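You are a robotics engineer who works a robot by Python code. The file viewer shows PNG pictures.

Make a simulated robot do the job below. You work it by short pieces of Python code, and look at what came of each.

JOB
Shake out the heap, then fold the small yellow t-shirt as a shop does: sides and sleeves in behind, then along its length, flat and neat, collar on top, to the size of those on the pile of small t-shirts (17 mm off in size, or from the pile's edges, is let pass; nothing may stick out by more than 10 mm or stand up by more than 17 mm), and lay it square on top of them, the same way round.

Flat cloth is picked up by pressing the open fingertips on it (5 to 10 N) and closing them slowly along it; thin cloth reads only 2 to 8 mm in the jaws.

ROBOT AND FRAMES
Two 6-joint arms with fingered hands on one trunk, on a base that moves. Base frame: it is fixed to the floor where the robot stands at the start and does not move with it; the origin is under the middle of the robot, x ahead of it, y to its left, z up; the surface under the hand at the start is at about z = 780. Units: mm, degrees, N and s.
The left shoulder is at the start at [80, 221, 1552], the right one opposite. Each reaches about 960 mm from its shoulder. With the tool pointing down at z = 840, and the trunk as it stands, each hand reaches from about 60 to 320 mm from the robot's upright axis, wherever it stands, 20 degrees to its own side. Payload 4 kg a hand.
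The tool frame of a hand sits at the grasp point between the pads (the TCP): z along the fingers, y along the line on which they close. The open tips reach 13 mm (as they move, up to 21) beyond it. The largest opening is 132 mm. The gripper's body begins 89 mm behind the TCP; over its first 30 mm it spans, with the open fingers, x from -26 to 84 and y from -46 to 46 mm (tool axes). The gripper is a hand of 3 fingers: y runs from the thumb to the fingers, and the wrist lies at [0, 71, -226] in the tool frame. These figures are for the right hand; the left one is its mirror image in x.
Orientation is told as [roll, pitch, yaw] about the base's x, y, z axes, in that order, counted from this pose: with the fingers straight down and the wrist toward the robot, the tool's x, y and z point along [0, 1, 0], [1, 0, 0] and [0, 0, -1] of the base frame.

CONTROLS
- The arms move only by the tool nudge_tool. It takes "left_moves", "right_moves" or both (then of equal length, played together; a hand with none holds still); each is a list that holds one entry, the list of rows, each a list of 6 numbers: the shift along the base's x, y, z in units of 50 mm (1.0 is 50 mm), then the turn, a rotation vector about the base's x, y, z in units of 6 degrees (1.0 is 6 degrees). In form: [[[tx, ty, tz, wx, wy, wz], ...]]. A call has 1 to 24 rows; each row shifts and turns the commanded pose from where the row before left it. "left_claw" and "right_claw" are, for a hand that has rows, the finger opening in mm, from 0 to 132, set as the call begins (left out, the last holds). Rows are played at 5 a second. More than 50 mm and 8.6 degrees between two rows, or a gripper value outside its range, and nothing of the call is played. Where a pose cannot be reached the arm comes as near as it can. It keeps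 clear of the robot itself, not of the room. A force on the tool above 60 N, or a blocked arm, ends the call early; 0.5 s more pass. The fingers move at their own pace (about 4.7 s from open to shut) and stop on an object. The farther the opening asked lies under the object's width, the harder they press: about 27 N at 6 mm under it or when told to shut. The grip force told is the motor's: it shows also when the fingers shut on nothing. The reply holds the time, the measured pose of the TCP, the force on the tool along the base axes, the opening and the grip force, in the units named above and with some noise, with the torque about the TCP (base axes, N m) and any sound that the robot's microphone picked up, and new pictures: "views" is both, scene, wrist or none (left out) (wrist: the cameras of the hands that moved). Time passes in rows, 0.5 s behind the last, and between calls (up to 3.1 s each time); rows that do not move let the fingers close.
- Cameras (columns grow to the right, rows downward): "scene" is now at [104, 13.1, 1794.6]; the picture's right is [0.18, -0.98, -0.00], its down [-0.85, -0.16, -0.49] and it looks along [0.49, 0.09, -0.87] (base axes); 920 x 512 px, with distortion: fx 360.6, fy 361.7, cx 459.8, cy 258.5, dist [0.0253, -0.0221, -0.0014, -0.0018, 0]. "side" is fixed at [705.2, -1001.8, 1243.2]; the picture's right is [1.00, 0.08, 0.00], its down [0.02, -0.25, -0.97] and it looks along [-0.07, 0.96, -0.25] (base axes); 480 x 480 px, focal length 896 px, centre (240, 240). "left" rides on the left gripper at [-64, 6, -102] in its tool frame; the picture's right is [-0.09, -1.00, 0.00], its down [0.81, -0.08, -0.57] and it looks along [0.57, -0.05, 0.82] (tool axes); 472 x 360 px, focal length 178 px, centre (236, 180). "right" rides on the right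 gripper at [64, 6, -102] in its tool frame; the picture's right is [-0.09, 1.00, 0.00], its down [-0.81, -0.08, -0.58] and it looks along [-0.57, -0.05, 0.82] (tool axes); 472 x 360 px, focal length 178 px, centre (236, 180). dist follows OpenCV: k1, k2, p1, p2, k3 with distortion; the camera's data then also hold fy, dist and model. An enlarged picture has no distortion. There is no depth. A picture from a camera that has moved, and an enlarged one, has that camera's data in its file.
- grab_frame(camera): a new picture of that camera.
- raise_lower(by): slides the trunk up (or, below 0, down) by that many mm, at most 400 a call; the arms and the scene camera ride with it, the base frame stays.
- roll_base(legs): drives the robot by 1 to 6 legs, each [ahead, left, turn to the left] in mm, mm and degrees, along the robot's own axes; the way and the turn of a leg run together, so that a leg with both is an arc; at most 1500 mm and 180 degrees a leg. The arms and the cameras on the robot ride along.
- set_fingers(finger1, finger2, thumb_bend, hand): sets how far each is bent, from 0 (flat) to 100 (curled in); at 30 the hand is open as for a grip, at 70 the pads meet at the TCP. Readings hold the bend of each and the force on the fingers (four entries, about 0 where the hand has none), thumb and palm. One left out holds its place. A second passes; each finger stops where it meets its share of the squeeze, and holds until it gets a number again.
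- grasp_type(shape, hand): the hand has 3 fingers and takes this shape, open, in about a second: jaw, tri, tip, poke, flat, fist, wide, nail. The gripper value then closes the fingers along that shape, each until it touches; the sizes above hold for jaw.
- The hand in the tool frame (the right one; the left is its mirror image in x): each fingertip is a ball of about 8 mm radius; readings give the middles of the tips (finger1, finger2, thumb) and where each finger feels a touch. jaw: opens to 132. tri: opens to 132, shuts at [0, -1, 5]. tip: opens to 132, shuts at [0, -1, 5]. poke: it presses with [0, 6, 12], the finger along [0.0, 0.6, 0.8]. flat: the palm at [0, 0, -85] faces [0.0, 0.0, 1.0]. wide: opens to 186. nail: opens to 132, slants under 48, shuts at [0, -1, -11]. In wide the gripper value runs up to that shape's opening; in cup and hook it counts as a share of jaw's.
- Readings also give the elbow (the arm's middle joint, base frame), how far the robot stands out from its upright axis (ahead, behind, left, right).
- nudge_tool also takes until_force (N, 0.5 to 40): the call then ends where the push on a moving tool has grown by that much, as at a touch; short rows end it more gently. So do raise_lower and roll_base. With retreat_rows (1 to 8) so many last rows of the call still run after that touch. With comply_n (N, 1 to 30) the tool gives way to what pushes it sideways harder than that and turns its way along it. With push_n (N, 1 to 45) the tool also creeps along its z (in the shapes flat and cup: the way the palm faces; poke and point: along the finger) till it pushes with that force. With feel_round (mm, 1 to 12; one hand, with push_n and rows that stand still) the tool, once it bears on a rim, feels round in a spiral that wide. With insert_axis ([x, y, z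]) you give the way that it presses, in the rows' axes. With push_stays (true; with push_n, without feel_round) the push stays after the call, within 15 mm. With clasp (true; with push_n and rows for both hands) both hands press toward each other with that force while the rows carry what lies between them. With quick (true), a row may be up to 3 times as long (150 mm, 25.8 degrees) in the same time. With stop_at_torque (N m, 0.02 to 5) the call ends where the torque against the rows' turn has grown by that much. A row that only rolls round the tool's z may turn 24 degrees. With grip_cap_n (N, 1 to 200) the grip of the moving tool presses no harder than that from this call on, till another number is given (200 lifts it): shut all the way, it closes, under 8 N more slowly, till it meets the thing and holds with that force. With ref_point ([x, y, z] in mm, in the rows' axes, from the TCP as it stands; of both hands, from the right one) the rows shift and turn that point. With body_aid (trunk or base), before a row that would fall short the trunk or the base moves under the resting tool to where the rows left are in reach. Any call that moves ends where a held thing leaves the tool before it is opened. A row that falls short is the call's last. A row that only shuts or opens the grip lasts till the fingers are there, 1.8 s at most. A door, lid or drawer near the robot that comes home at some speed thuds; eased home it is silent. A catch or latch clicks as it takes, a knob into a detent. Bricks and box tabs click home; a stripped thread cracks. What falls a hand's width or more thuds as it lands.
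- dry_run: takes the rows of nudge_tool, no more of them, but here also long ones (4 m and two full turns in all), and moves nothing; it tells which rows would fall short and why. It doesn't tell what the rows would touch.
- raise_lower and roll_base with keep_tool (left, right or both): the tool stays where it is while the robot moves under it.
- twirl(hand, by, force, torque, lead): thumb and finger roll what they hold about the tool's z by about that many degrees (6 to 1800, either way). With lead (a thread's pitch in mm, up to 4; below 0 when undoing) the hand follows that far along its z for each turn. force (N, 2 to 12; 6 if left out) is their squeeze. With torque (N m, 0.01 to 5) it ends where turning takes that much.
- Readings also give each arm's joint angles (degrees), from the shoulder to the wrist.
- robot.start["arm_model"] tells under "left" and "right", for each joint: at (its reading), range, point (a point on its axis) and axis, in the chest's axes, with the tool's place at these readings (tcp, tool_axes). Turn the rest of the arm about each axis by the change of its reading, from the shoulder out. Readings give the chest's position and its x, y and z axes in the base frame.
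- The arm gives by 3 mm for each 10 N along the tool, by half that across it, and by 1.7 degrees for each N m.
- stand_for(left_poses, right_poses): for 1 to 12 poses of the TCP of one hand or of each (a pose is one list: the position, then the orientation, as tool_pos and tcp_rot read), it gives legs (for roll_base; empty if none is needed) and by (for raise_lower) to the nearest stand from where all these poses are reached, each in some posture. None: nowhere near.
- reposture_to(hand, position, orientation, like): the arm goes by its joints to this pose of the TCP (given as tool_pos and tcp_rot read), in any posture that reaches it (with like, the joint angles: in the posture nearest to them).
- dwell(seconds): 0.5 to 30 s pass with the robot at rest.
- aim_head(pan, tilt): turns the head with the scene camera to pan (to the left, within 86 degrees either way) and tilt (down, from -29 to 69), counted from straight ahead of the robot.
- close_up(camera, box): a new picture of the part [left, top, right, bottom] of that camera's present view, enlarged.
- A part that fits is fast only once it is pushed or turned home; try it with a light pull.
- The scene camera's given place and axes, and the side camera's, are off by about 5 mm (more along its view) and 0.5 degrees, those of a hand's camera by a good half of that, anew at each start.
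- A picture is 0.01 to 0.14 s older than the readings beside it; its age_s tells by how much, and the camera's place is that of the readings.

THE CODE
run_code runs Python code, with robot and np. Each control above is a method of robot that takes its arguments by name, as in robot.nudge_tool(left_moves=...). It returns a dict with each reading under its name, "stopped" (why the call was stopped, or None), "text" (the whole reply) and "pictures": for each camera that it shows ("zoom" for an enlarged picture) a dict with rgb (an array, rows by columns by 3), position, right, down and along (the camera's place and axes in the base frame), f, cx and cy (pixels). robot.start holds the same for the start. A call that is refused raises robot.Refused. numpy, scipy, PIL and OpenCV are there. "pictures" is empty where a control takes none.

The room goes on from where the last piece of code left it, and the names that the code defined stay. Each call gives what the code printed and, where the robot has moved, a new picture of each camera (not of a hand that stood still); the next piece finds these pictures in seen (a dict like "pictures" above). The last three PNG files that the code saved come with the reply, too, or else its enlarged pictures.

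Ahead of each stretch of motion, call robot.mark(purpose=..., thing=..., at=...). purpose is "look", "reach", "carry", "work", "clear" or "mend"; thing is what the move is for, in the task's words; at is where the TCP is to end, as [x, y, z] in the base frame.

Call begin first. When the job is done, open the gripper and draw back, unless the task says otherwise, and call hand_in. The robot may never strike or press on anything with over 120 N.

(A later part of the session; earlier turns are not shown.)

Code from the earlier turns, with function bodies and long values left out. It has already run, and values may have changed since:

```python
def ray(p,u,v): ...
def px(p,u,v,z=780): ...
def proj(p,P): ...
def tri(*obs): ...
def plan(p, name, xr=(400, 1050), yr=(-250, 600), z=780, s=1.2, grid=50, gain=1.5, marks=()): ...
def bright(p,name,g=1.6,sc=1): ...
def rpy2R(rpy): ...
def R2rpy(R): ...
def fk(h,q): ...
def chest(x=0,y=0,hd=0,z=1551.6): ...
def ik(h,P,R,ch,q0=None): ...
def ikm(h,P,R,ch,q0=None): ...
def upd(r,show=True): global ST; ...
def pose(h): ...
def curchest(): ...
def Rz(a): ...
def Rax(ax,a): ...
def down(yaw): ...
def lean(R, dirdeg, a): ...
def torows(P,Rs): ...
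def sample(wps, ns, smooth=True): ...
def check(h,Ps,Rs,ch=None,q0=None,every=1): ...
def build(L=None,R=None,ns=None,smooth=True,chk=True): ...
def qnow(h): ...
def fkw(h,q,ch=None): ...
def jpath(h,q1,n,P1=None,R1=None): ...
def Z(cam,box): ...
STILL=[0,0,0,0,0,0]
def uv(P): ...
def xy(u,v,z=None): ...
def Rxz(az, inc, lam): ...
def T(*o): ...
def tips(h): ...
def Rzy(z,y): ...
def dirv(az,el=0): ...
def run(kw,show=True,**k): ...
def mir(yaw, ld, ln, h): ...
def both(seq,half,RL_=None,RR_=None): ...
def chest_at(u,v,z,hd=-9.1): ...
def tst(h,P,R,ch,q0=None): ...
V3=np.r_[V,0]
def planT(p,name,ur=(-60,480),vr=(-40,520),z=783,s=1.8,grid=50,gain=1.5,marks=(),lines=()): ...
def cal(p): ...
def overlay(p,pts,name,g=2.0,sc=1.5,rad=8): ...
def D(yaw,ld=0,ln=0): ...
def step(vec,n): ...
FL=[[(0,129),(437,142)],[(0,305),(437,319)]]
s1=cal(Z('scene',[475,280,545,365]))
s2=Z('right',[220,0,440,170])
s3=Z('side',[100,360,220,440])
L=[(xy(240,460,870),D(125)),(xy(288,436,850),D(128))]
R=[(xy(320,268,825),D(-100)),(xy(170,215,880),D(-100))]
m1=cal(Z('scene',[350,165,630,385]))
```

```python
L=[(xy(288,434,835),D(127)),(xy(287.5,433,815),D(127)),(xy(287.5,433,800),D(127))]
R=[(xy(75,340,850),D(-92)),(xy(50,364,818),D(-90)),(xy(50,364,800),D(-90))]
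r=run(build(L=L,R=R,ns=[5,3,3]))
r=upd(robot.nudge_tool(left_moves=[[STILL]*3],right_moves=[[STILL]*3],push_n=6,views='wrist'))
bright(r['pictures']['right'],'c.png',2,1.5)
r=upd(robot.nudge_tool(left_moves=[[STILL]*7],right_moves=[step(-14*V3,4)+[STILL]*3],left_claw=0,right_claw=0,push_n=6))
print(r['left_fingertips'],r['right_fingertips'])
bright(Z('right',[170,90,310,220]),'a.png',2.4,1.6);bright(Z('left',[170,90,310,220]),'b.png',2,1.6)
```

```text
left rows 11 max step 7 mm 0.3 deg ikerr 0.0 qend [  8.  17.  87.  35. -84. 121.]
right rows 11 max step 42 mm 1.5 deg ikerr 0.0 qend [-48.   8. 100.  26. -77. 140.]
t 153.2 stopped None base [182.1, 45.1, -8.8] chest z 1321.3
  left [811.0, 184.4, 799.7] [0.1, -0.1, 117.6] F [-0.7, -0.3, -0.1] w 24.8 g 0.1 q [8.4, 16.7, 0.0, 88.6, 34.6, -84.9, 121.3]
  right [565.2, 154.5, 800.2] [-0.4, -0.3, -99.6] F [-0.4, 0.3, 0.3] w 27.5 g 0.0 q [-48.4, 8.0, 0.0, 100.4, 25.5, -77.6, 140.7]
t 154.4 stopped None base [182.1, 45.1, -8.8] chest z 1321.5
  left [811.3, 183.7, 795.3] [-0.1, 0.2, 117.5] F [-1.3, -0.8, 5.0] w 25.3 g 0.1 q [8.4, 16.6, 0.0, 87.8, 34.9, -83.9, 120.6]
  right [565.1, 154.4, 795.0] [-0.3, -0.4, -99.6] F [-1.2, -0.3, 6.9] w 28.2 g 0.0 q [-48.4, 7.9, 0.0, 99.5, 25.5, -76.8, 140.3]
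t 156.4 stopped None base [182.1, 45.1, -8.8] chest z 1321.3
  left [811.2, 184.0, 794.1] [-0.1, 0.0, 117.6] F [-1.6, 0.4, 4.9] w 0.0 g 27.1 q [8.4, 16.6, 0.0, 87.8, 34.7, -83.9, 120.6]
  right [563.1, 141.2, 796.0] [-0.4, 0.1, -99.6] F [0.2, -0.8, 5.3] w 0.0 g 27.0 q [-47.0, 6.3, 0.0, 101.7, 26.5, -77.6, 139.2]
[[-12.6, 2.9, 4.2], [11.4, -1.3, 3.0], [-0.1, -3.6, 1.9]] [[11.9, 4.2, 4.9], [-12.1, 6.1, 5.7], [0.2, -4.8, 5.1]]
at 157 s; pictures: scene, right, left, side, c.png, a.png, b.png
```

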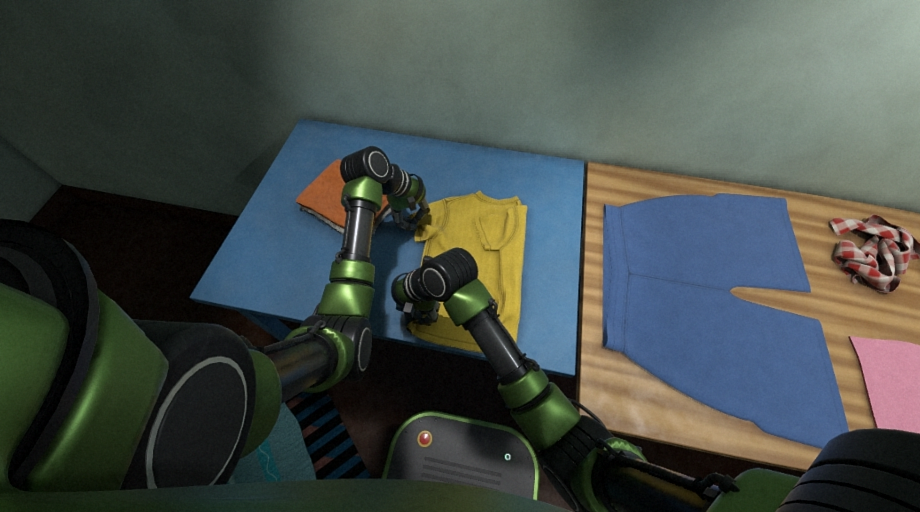

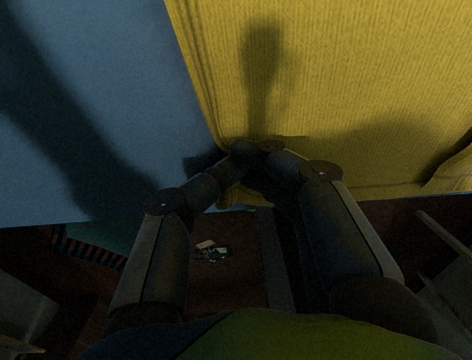

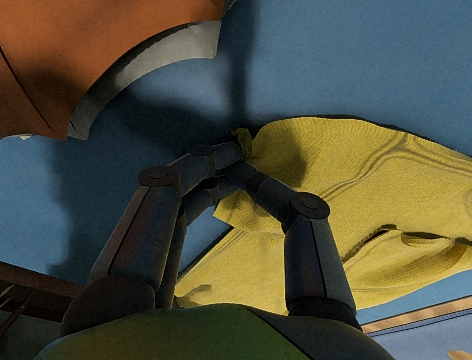

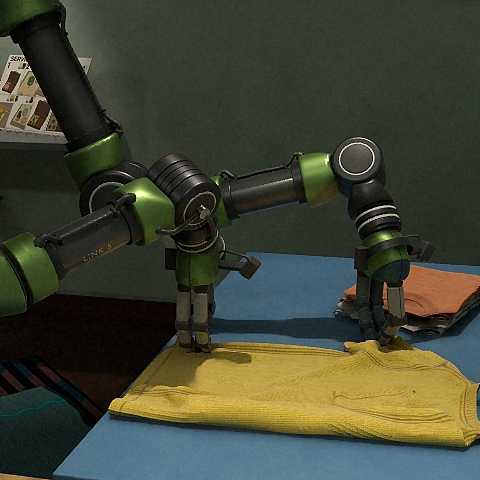

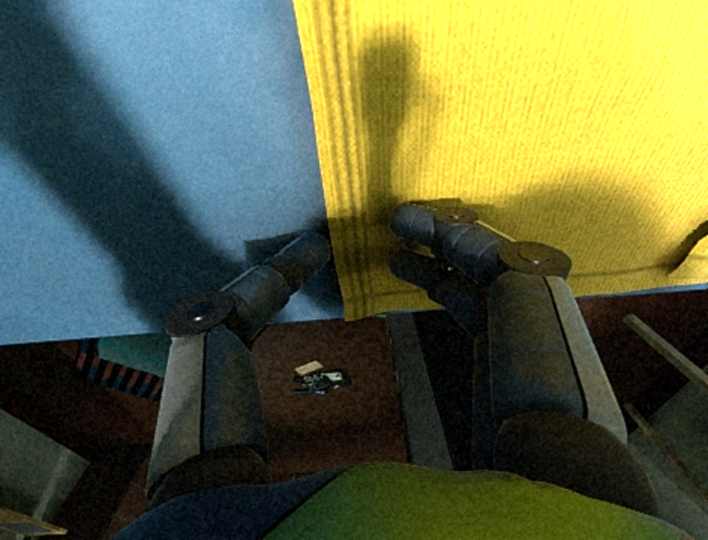

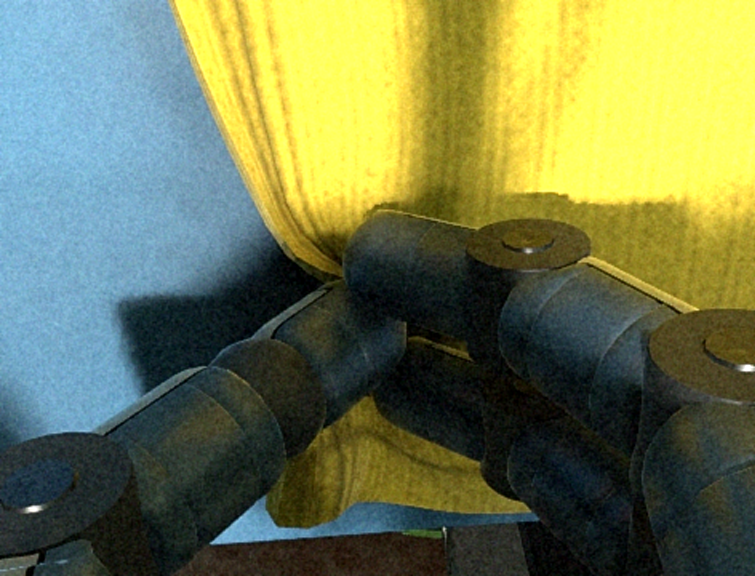

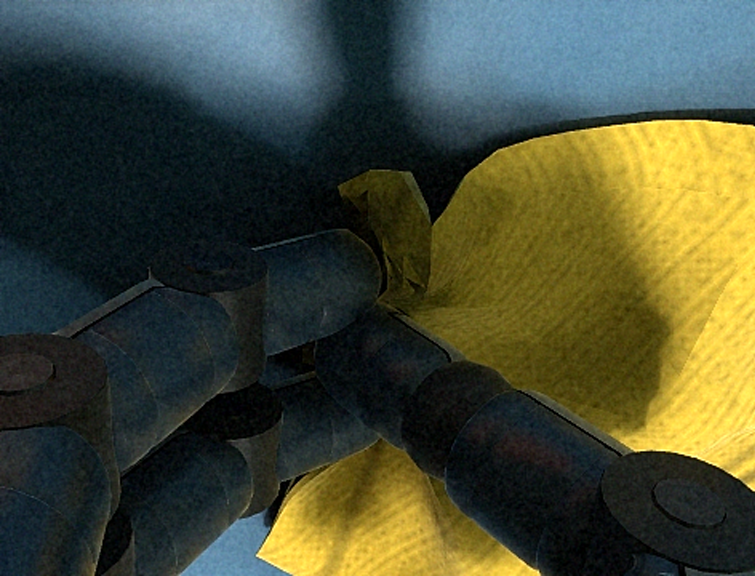

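```python
robot.mark(purpose='work',thing='fold the left side and sleeve in',at=list(xy(312,220,809)))
L=[(xy(294,436,810),D(122)),(xy(312,438,826),D(110))]
R=[(xy(50,349,806),D(-90)),(xy(50,343,816),D(-90,90,4))]
r=run(build(L=L,R=R,ns=[2,3]))
print(r['left_fingertips'],r['right_fingertips'])
m1=cal(Z('scene',[350,165,630,385]));_=planT(m1,'a.png',z=786,lines=FL)
bright(Z('side',[60,300,480,480]),'b.png',1.8,2.2)
```

```text
left rows 5 max step 9 mm 4.0 deg ikerr 0.0 qend [  9.  25.  80.  39. -95. 108.]
right rows 5 max step 5 mm 1.3 deg ikerr 0.0 qend [-44.   5. 106.  30. -78. 137.]
t 158.3 stopped None base [182.1, 45.1, -8.8] chest z 1321.3
  left [835.3, 185.5, 824.0] [0.1, 0.0, 100.6] F [-1.2, 0.1, -0.3] w 0.0 g 26.7 q [9.3, 24.2, 0.0, 81.6, 39.5, -95.7, 107.8]
  right [561.7, 133.1, 813.5] [0.0, 3.7, -99.3] F [-0.3, 0.1, -0.6] w 0.0 g 27.3 q [-45.0, 4.0, 0.0, 106.6, 29.7, -78.0, 137.8]
[[-12.2, 2.3, 4.6], [11.4, -1.3, 3.0], [-0.6, -3.5, 1.4]] [[13.1, 1.0, 3.1], [-11.9, 5.8, 5.2], [-0.3, -2.2, 3.1]]
at 158 s; pictures: scene, right, left, side, a.png, b.png
```

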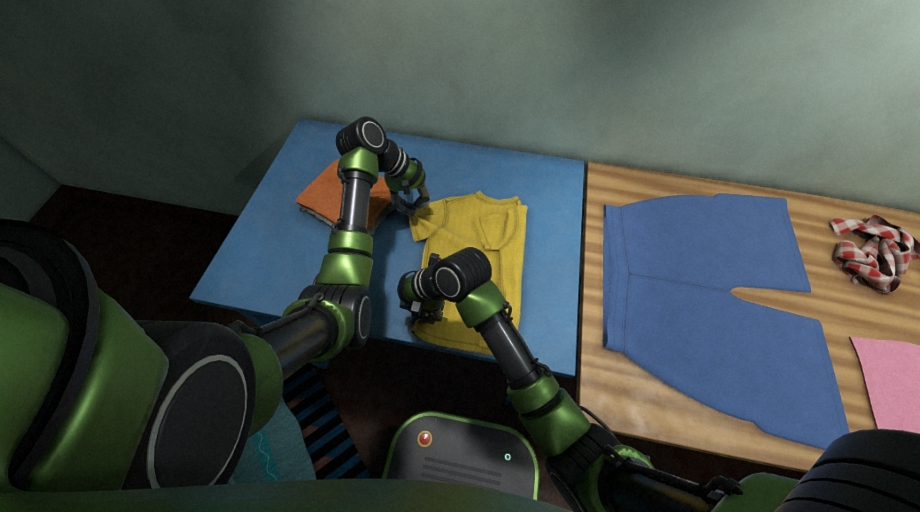

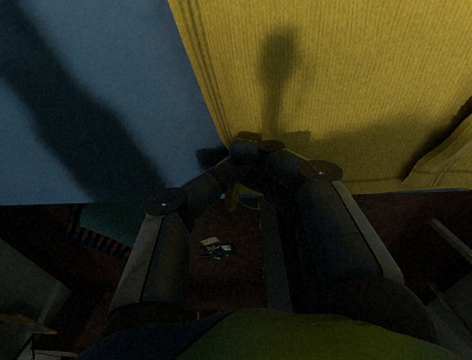

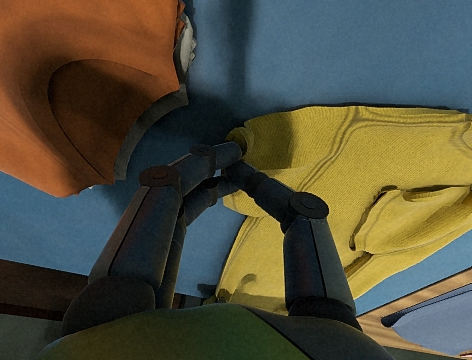

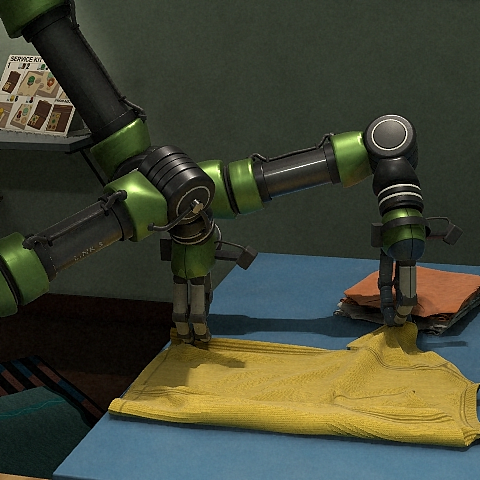

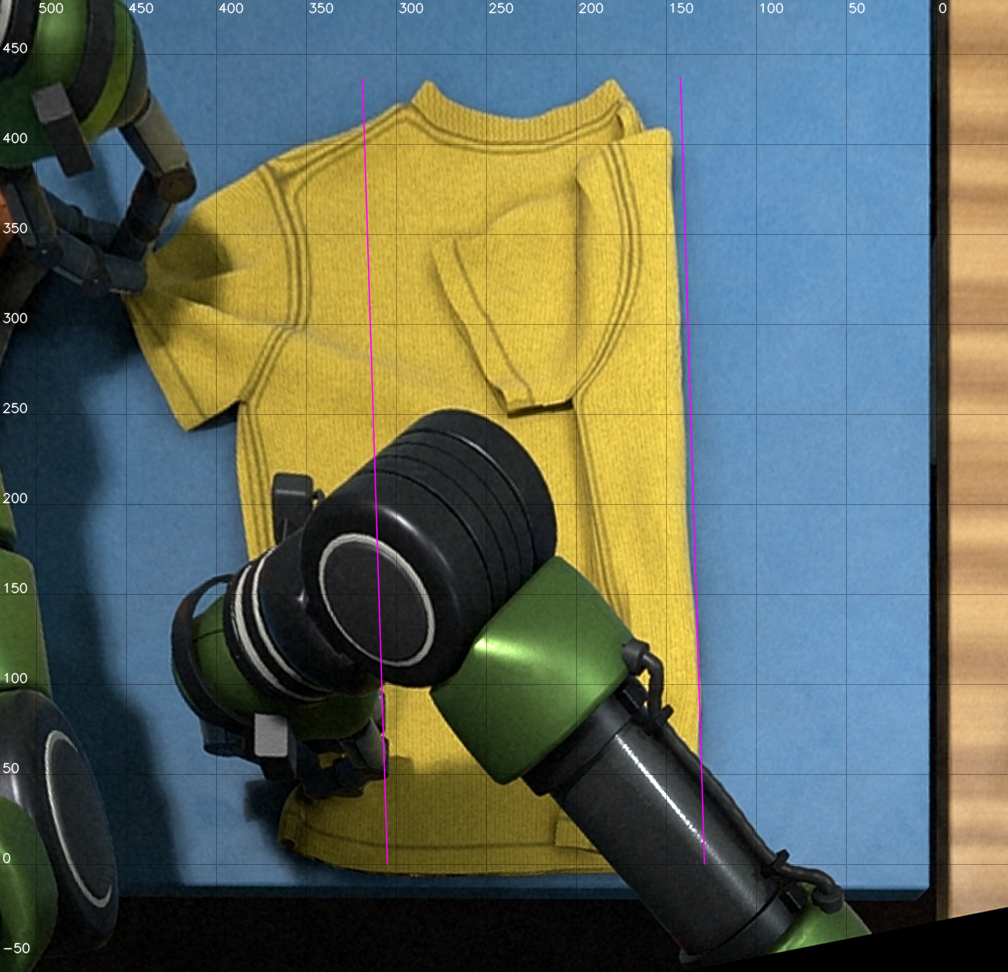

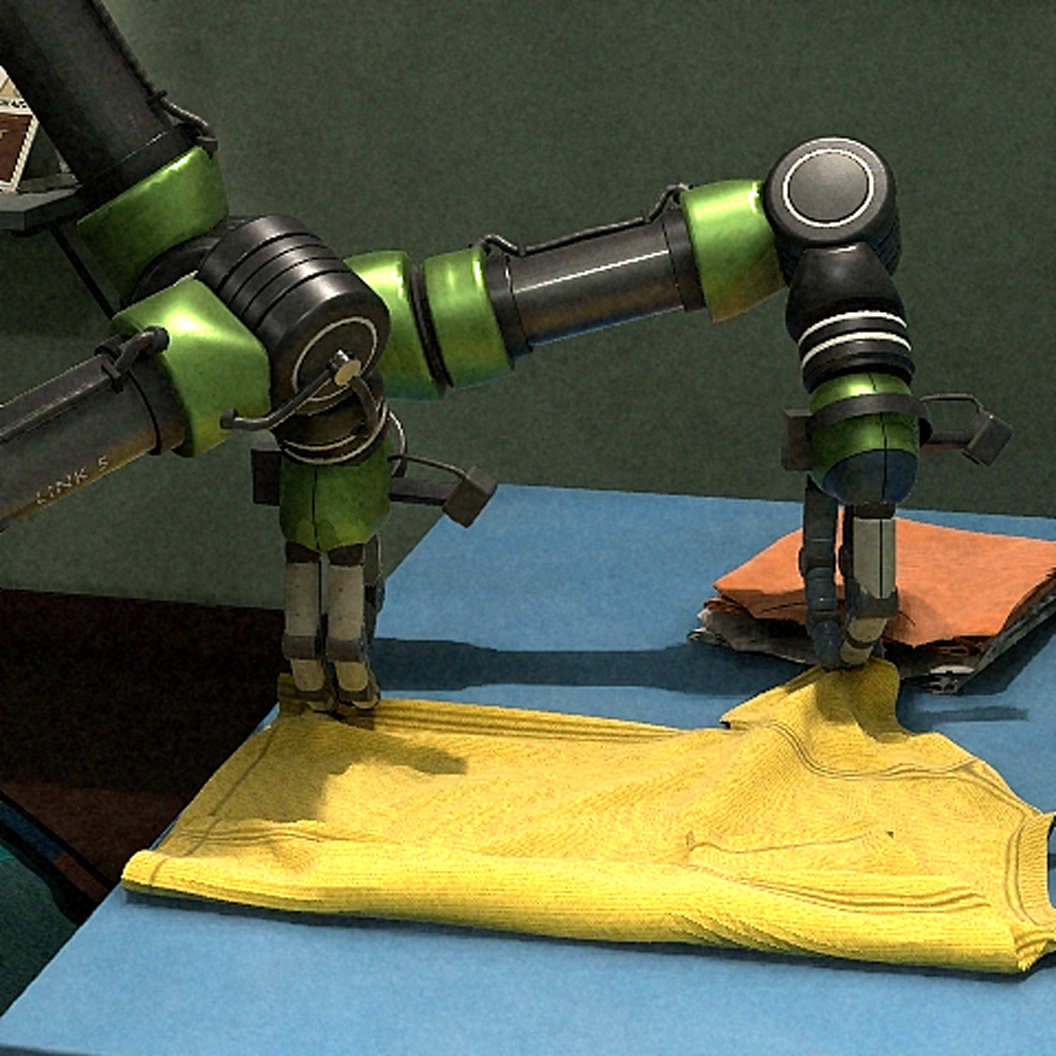

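```python
FL=[[(0,128),(437,148)],[(0,304),(437,323)]]
L=[(xy(312,405,856),D(106,90,4)),(xy(312,342,874),D(100,90,10)),(xy(312,278,862),D(93,90,18)),(xy(312,230,830),D(87,90,24)),(xy(312,216,813),D(85,90,26))]
R=[(xy(51,330,828),D(-90,90,8)),(xy(52,305,834),D(-90,90,15)),(xy(52,278,828),D(-90,90,23)),(xy(52,259,815),D(-90,90,30)),(xy(52,254,807),D(-90,90,34))]
r=run(build(L=L,R=R,ns=[3,4,4,4,3]))
m1=cal(Z('scene',[350,165,630,385]));_=planT(m1,'a.png',z=788,lines=FL)
bright(Z('side',[60,300,480,480]),'b.png',1.8,2.2)
_=planT(robot.grab_frame(camera='left')['pictures']['left'],'c.png',ur=(150,470),vr=(130,380),z=792,s=2.8,grid=20,gain=1.6,lines=FL)
```

```text
left rows 18 max step 17 mm 2.7 deg ikerr 0.0 qend [-23.  38.  58.  14. -94. 110.]
right rows 18 max step 7 mm 2.0 deg ikerr 0.0 qend [-18. -12. 110.  71. -74. 103.]
t 163.1 stopped None base [182.1, 45.1, -8.8] chest z 1321.3
  left [800.8, -33.6, 813.0] [2.0, -26.0, 75.4] F [-1.1, 0.0, -0.6] w 0.0 g 26.6 q [-23.4, 36.4, 0.0, 60.9, 13.9, -94.2, 110.2]
  right [549.6, 45.6, 806.4] [0.0, 34.1, -99.4] F [-0.5, 0.5, -0.2] w 0.0 g 27.3 q [-18.5, -12.9, 0.0, 110.4, 71.0, -74.0, 102.8]
at 163 s; pictures: scene, right, left, side, a.png, b.png, c.png
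```

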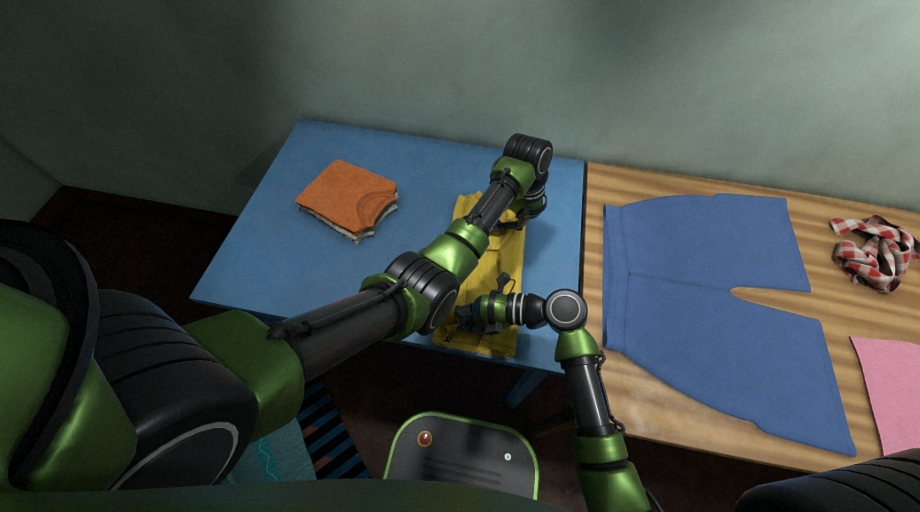

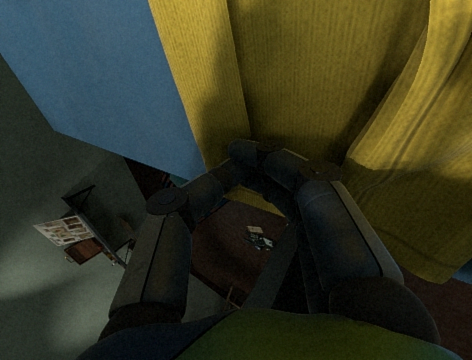

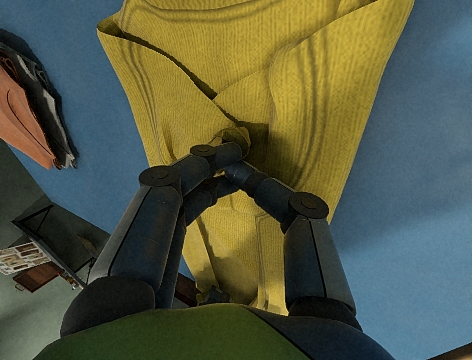

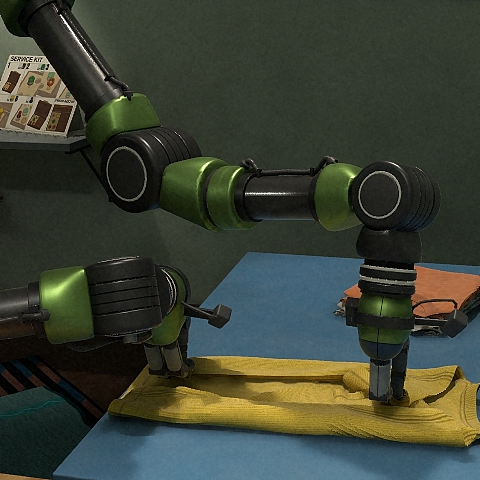

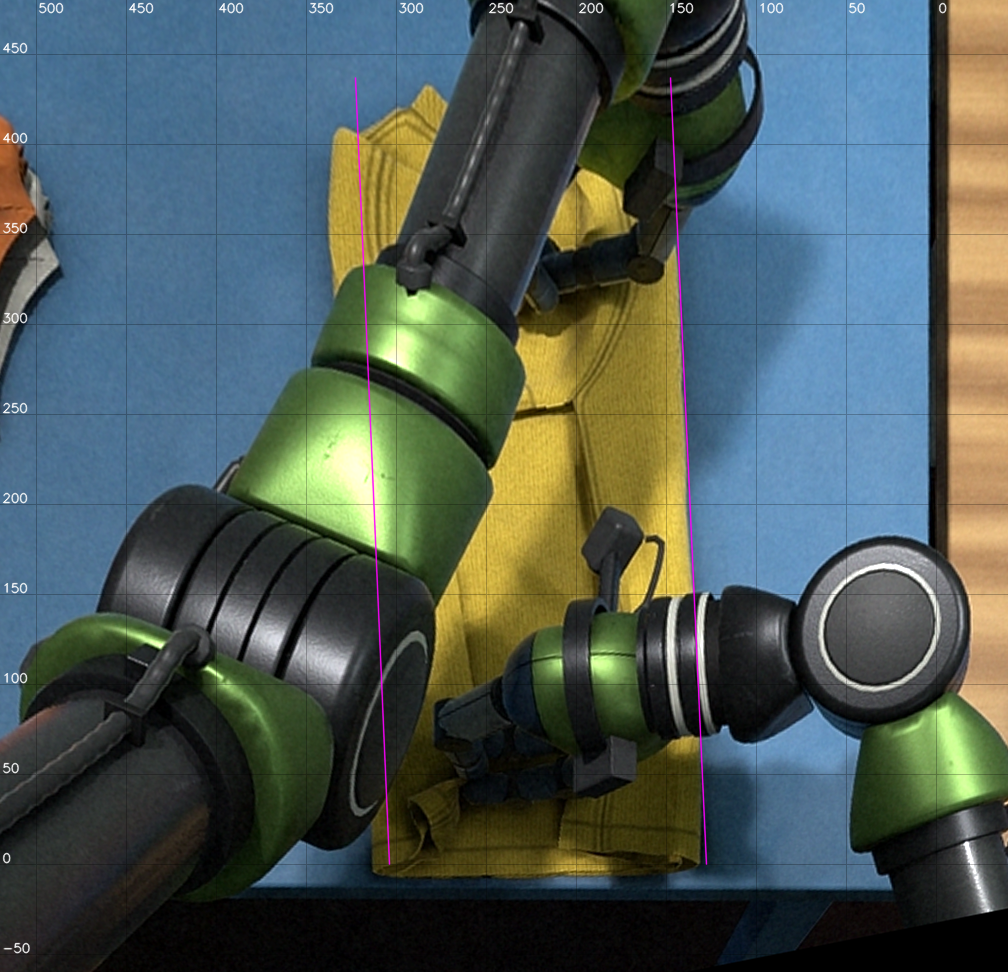

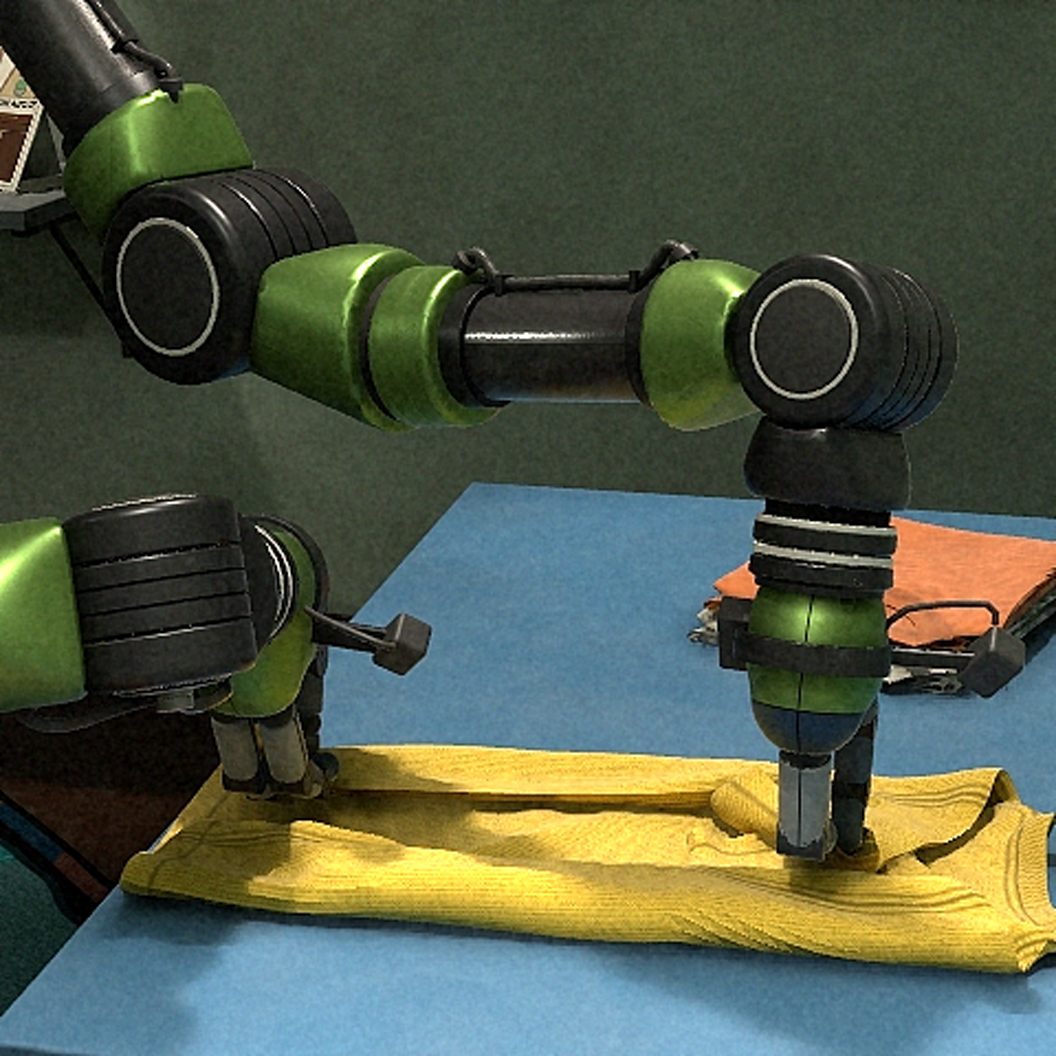

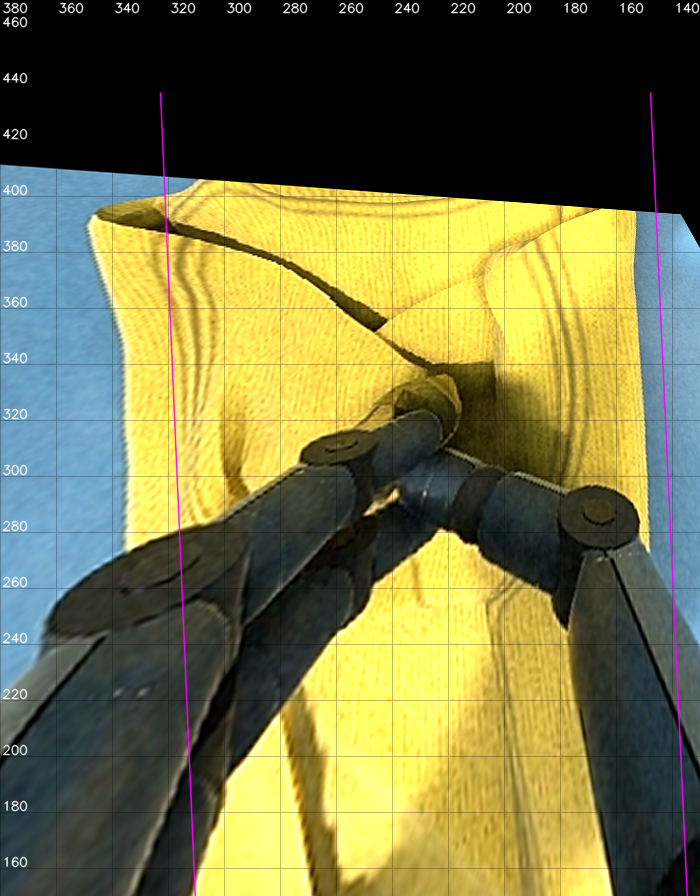

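```python
L=[(xy(313,197,813),D(85,90,26))]
R=[(xy(51,245,807),D(-90,90,34))]
r=run(build(L=L,R=R,ns=[4]))
m1=cal(Z('scene',[350,165,630,385]));_=planT(m1,'a.png',z=788,lines=FL)
_=planT(robot.grab_frame(camera='right')['pictures']['right'],'b.png',ur=(-20,220),vr=(150,360),z=792,s=3.2,grid=20,gain=2.2,lines=FL)
_=planT(robot.grab_frame(camera='left')['pictures']['left'],'c.png',ur=(150,470),vr=(130,380),z=792,s=2.8,grid=20,gain=1.6,lines=FL)
```

```text
left rows 4 max step 5 mm 0.1 deg ikerr 0.0 qend [-25.  39.  55.  14. -92. 111.]
right rows 4 max step 2 mm 0.0 deg ikerr 0.0 qend [-17. -13. 110.  71. -76. 102.]
t 164.5 stopped None base [182.1, 45.1, -8.8] chest z 1321.3
  left [797.7, -52.4, 812.7] [2.6, -25.9, 75.2] F [-0.7, -0.4, -0.6] w 0.0 g 27.6 q [-25.0, 38.4, 0.0, 57.3, 14.0, -92.8, 111.5]
  right [546.9, 38.3, 807.0] [0.0, 34.2, -99.4] F [0.0, 0.3, 0.3] w 0.0 g 27.2 q [-17.2, -13.5, 0.0, 111.0, 71.3, -75.2, 102.3]
at 165 s; pictures: scene, right, left, side, a.png, b.png, c.png
```

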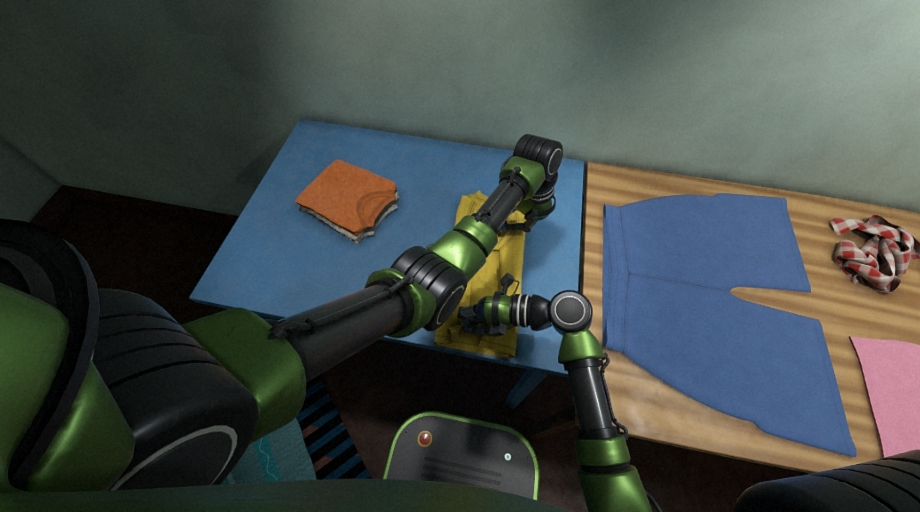

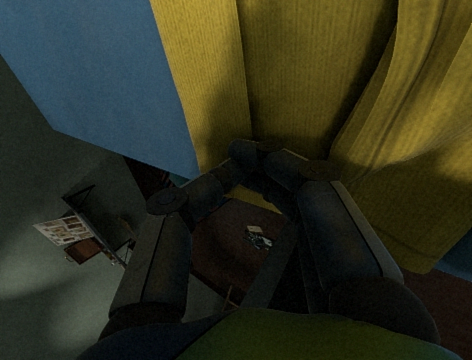

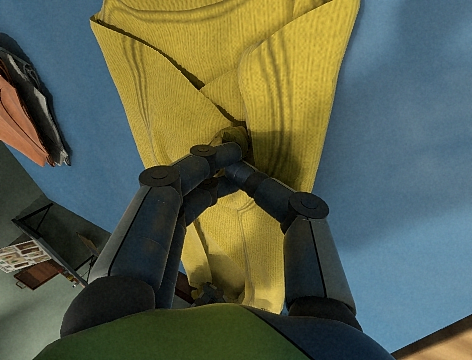

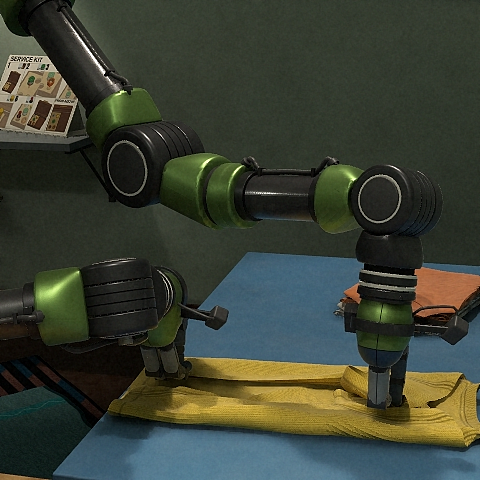

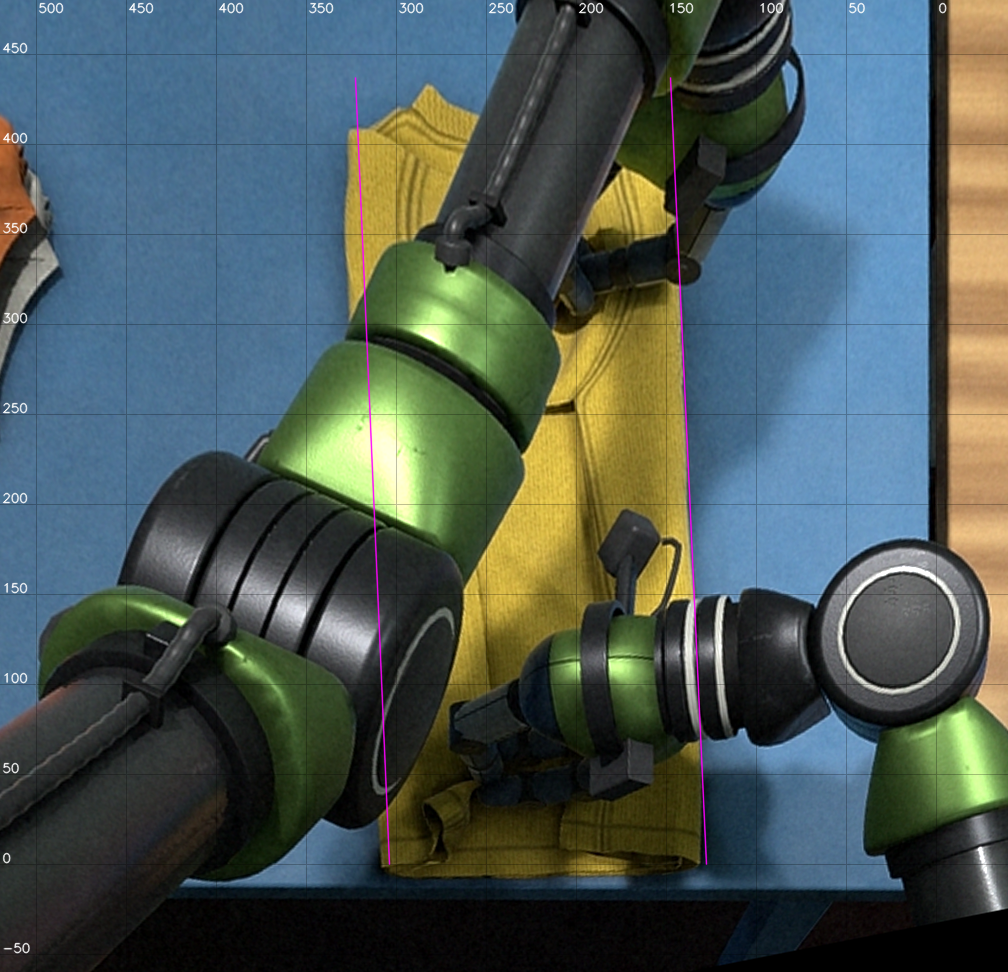

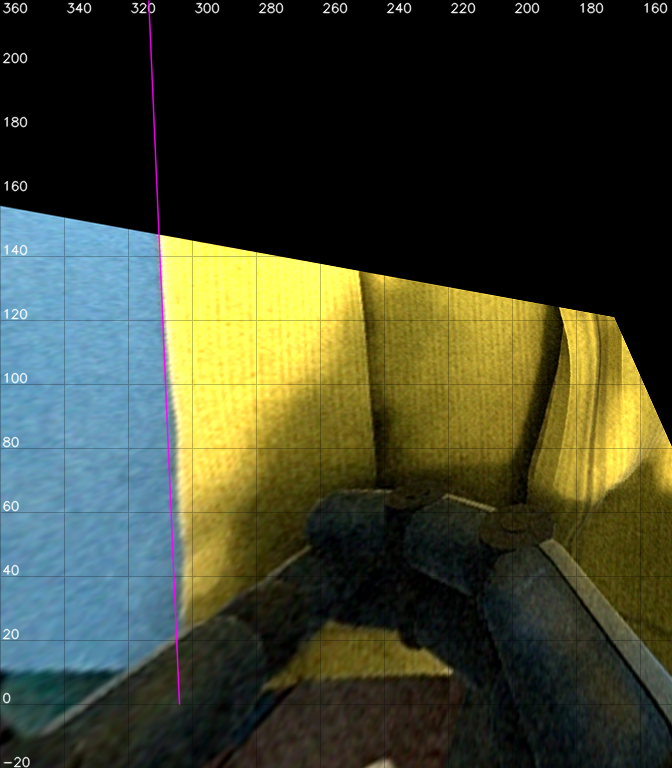

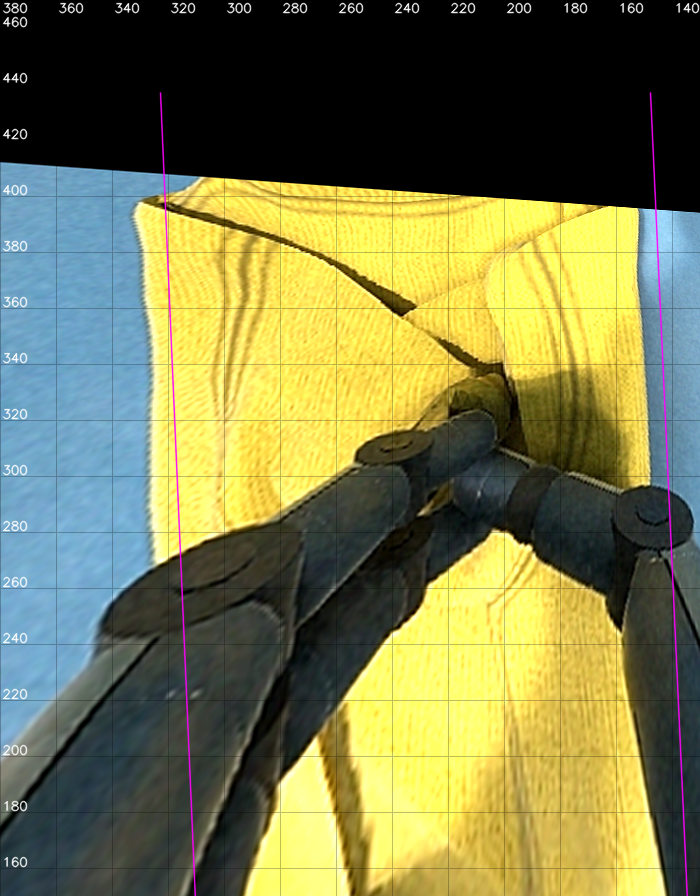

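```python
robot.mark(purpose='clear',thing='left side of the yellow t-shirt',at=list(xy(320,200,860)))
L=[(xy(313,193,816),D(86,90,25)),(xy(313,182,814),D(88,90,18)),(xy(313,150,812),D(92,90,8)),(xy(318,185,850),D(100))]
R=[(xy(51,241,811),D(-90,90,34)),(xy(51,228,810),D(-90,90,26)),(xy(50,196,809),D(-90,90,10)),(xy(35,250,845),D(-90))]
r=run(build(L=L,R=R,ns=[3,2,4,4]),left_claw=22,right_claw=22)
m1=cal(Z('scene',[350,165,630,385]));_=planT(m1,'a.png',z=788,lines=FL)
bright(Z('side',[60,300,480,480]),'b.png',1.8,2.2)
```

```text
left rows 13 max step 21 mm 3.6 deg ikerr 0.0 qend [-17.  31.  74.  35. -86. 120.]
right rows 13 max step 26 mm 4.0 deg ikerr 0.0 qend [-37.  -3. 120.  31. -90. 136.]
t 167.8 stopped None base [182.1, 45.1, -8.8] chest z 1321.3
  left [800.1, -65.0, 850.3] [0.1, 0.1, 90.7] F [-0.9, -0.3, 0.0] w 22.3 g 0.0 q [-16.9, 30.3, 0.0, 76.2, 35.3, -86.6, 120.6]
  right [532.6, 44.6, 845.6] [0.0, -0.2, -99.1] F [-0.4, 0.0, -0.5] w 22.1 g 0.1 q [-37.7, -3.2, 0.0, 121.3, 30.3, -90.8, 135.8]
at 168 s; pictures: scene, right, left, side, a.png, b.png
```

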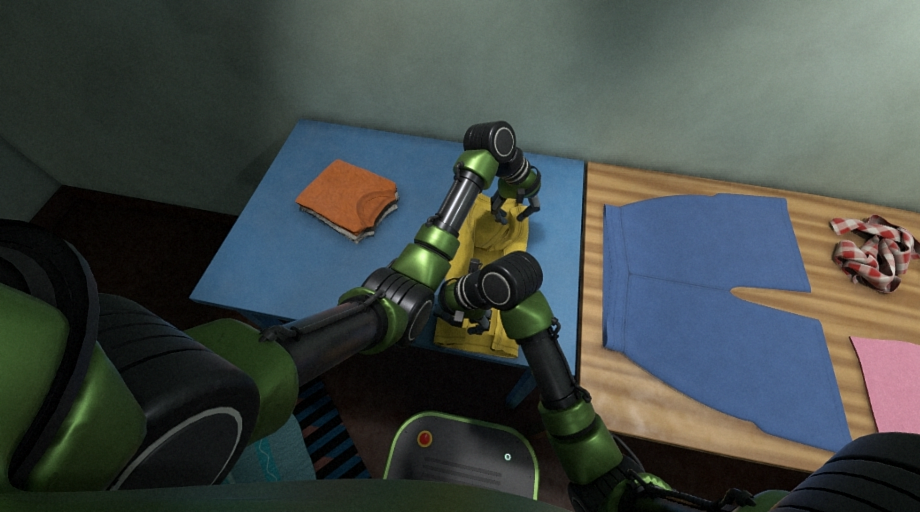

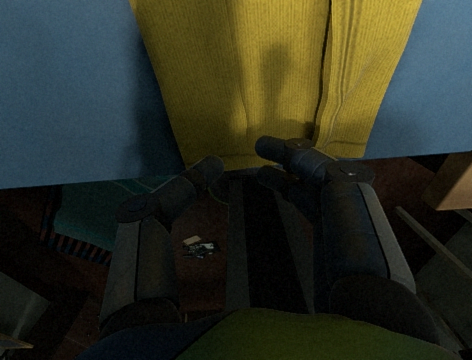

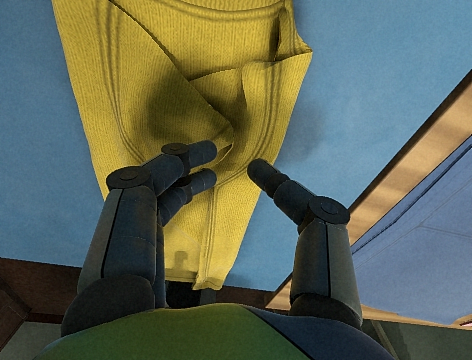

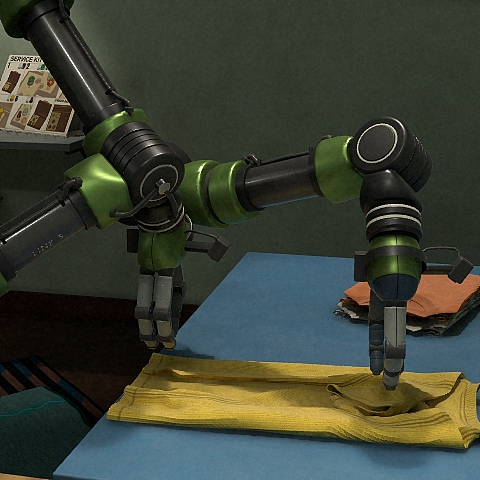

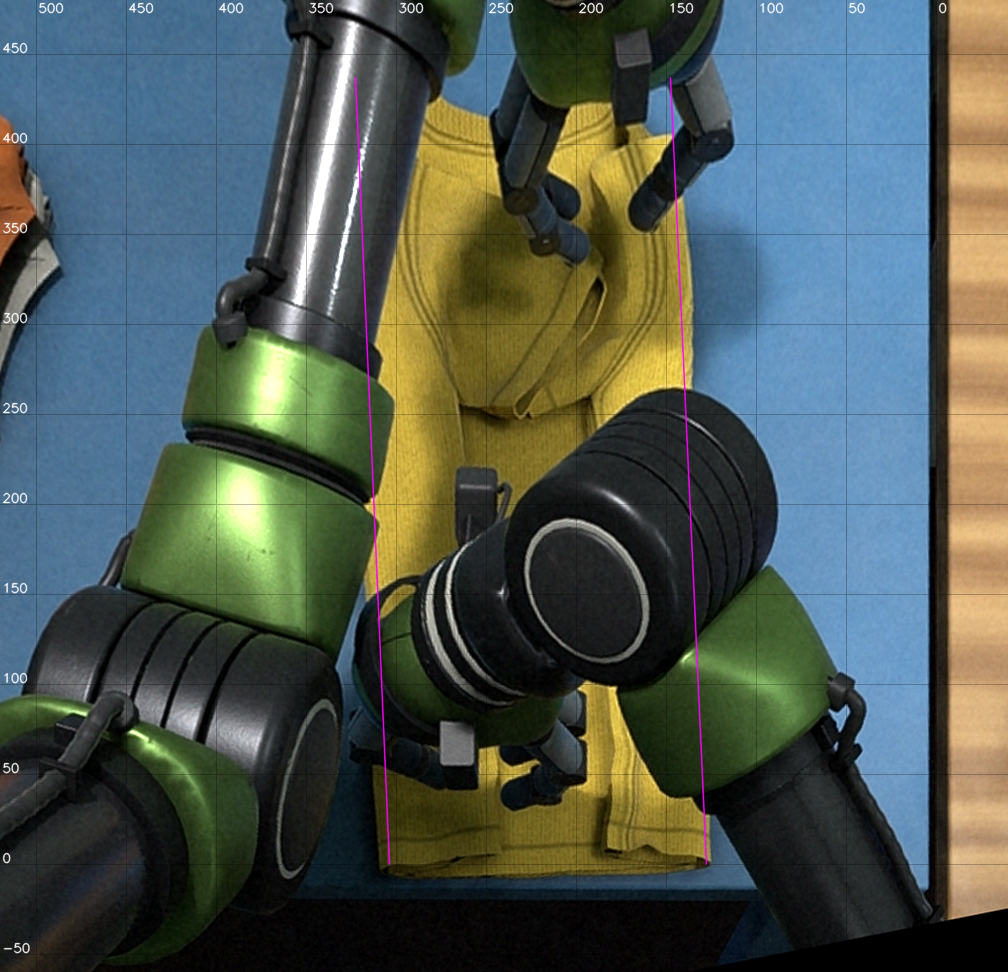

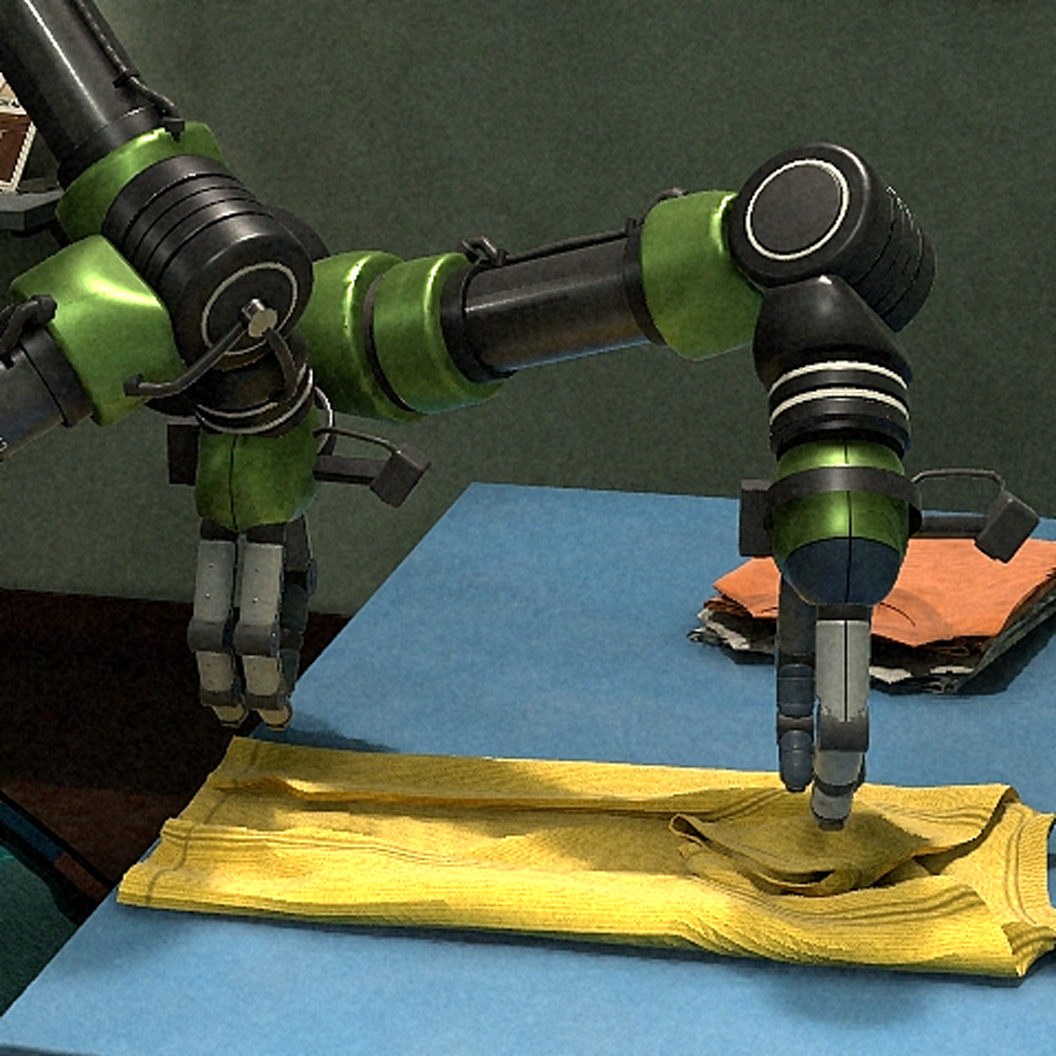

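```python
robot.mark(purpose='reach',thing='right flap and left shoulder of the yellow t-shirt',at=list(xy(300,150,810)))
L=[(xy(350,290,880),D(112)),(xy(370,365,870),D(120))]
R=[(xy(110,120,880),D(-100)),(xy(240,80,870),D(-105))]
r=run(build(L=L,R=R,ns=[5,5]),left_claw=0,right_claw=0)
m1=cal(Z('scene',[400,170,570,375]));_=planT(m1,'a.png',z=790,ur=(-30,460),vr=(70,390),s=2.1,grid=20,lines=FL)
bright(Z('side',[60,300,480,480]),'b.png',1.8,2.2)
```

```text
left rows 10 max step 26 mm 2.4 deg ikerr 0.0 qend [  1.  33.  75.  34. -87. 123.]
right rows 10 max step 37 mm 2.0 deg ikerr 0.0 qend [ -5.  15. 102.  38. -99. 122.]
t 170.4 stopped None base [182.1, 45.1, -8.8] chest z 1321.3
  left [881.9, 103.9, 869.4] [-0.2, 0.1, 110.3] F [-1.0, -0.1, -0.3] w 0.0 g 2.8 q [0.8, 31.9, 0.0, 76.9, 34.5, -87.2, 123.3]
  right [706.7, -157.0, 868.7] [-0.4, 0.0, -114.5] F [-0.4, 0.4, -0.1] w 0.0 g 2.9 q [-4.4, 14.8, 0.0, 103.2, 37.9, -99.7, 122.9]
at 170 s; pictures: scene, right, left, side, a.png, b.png
```

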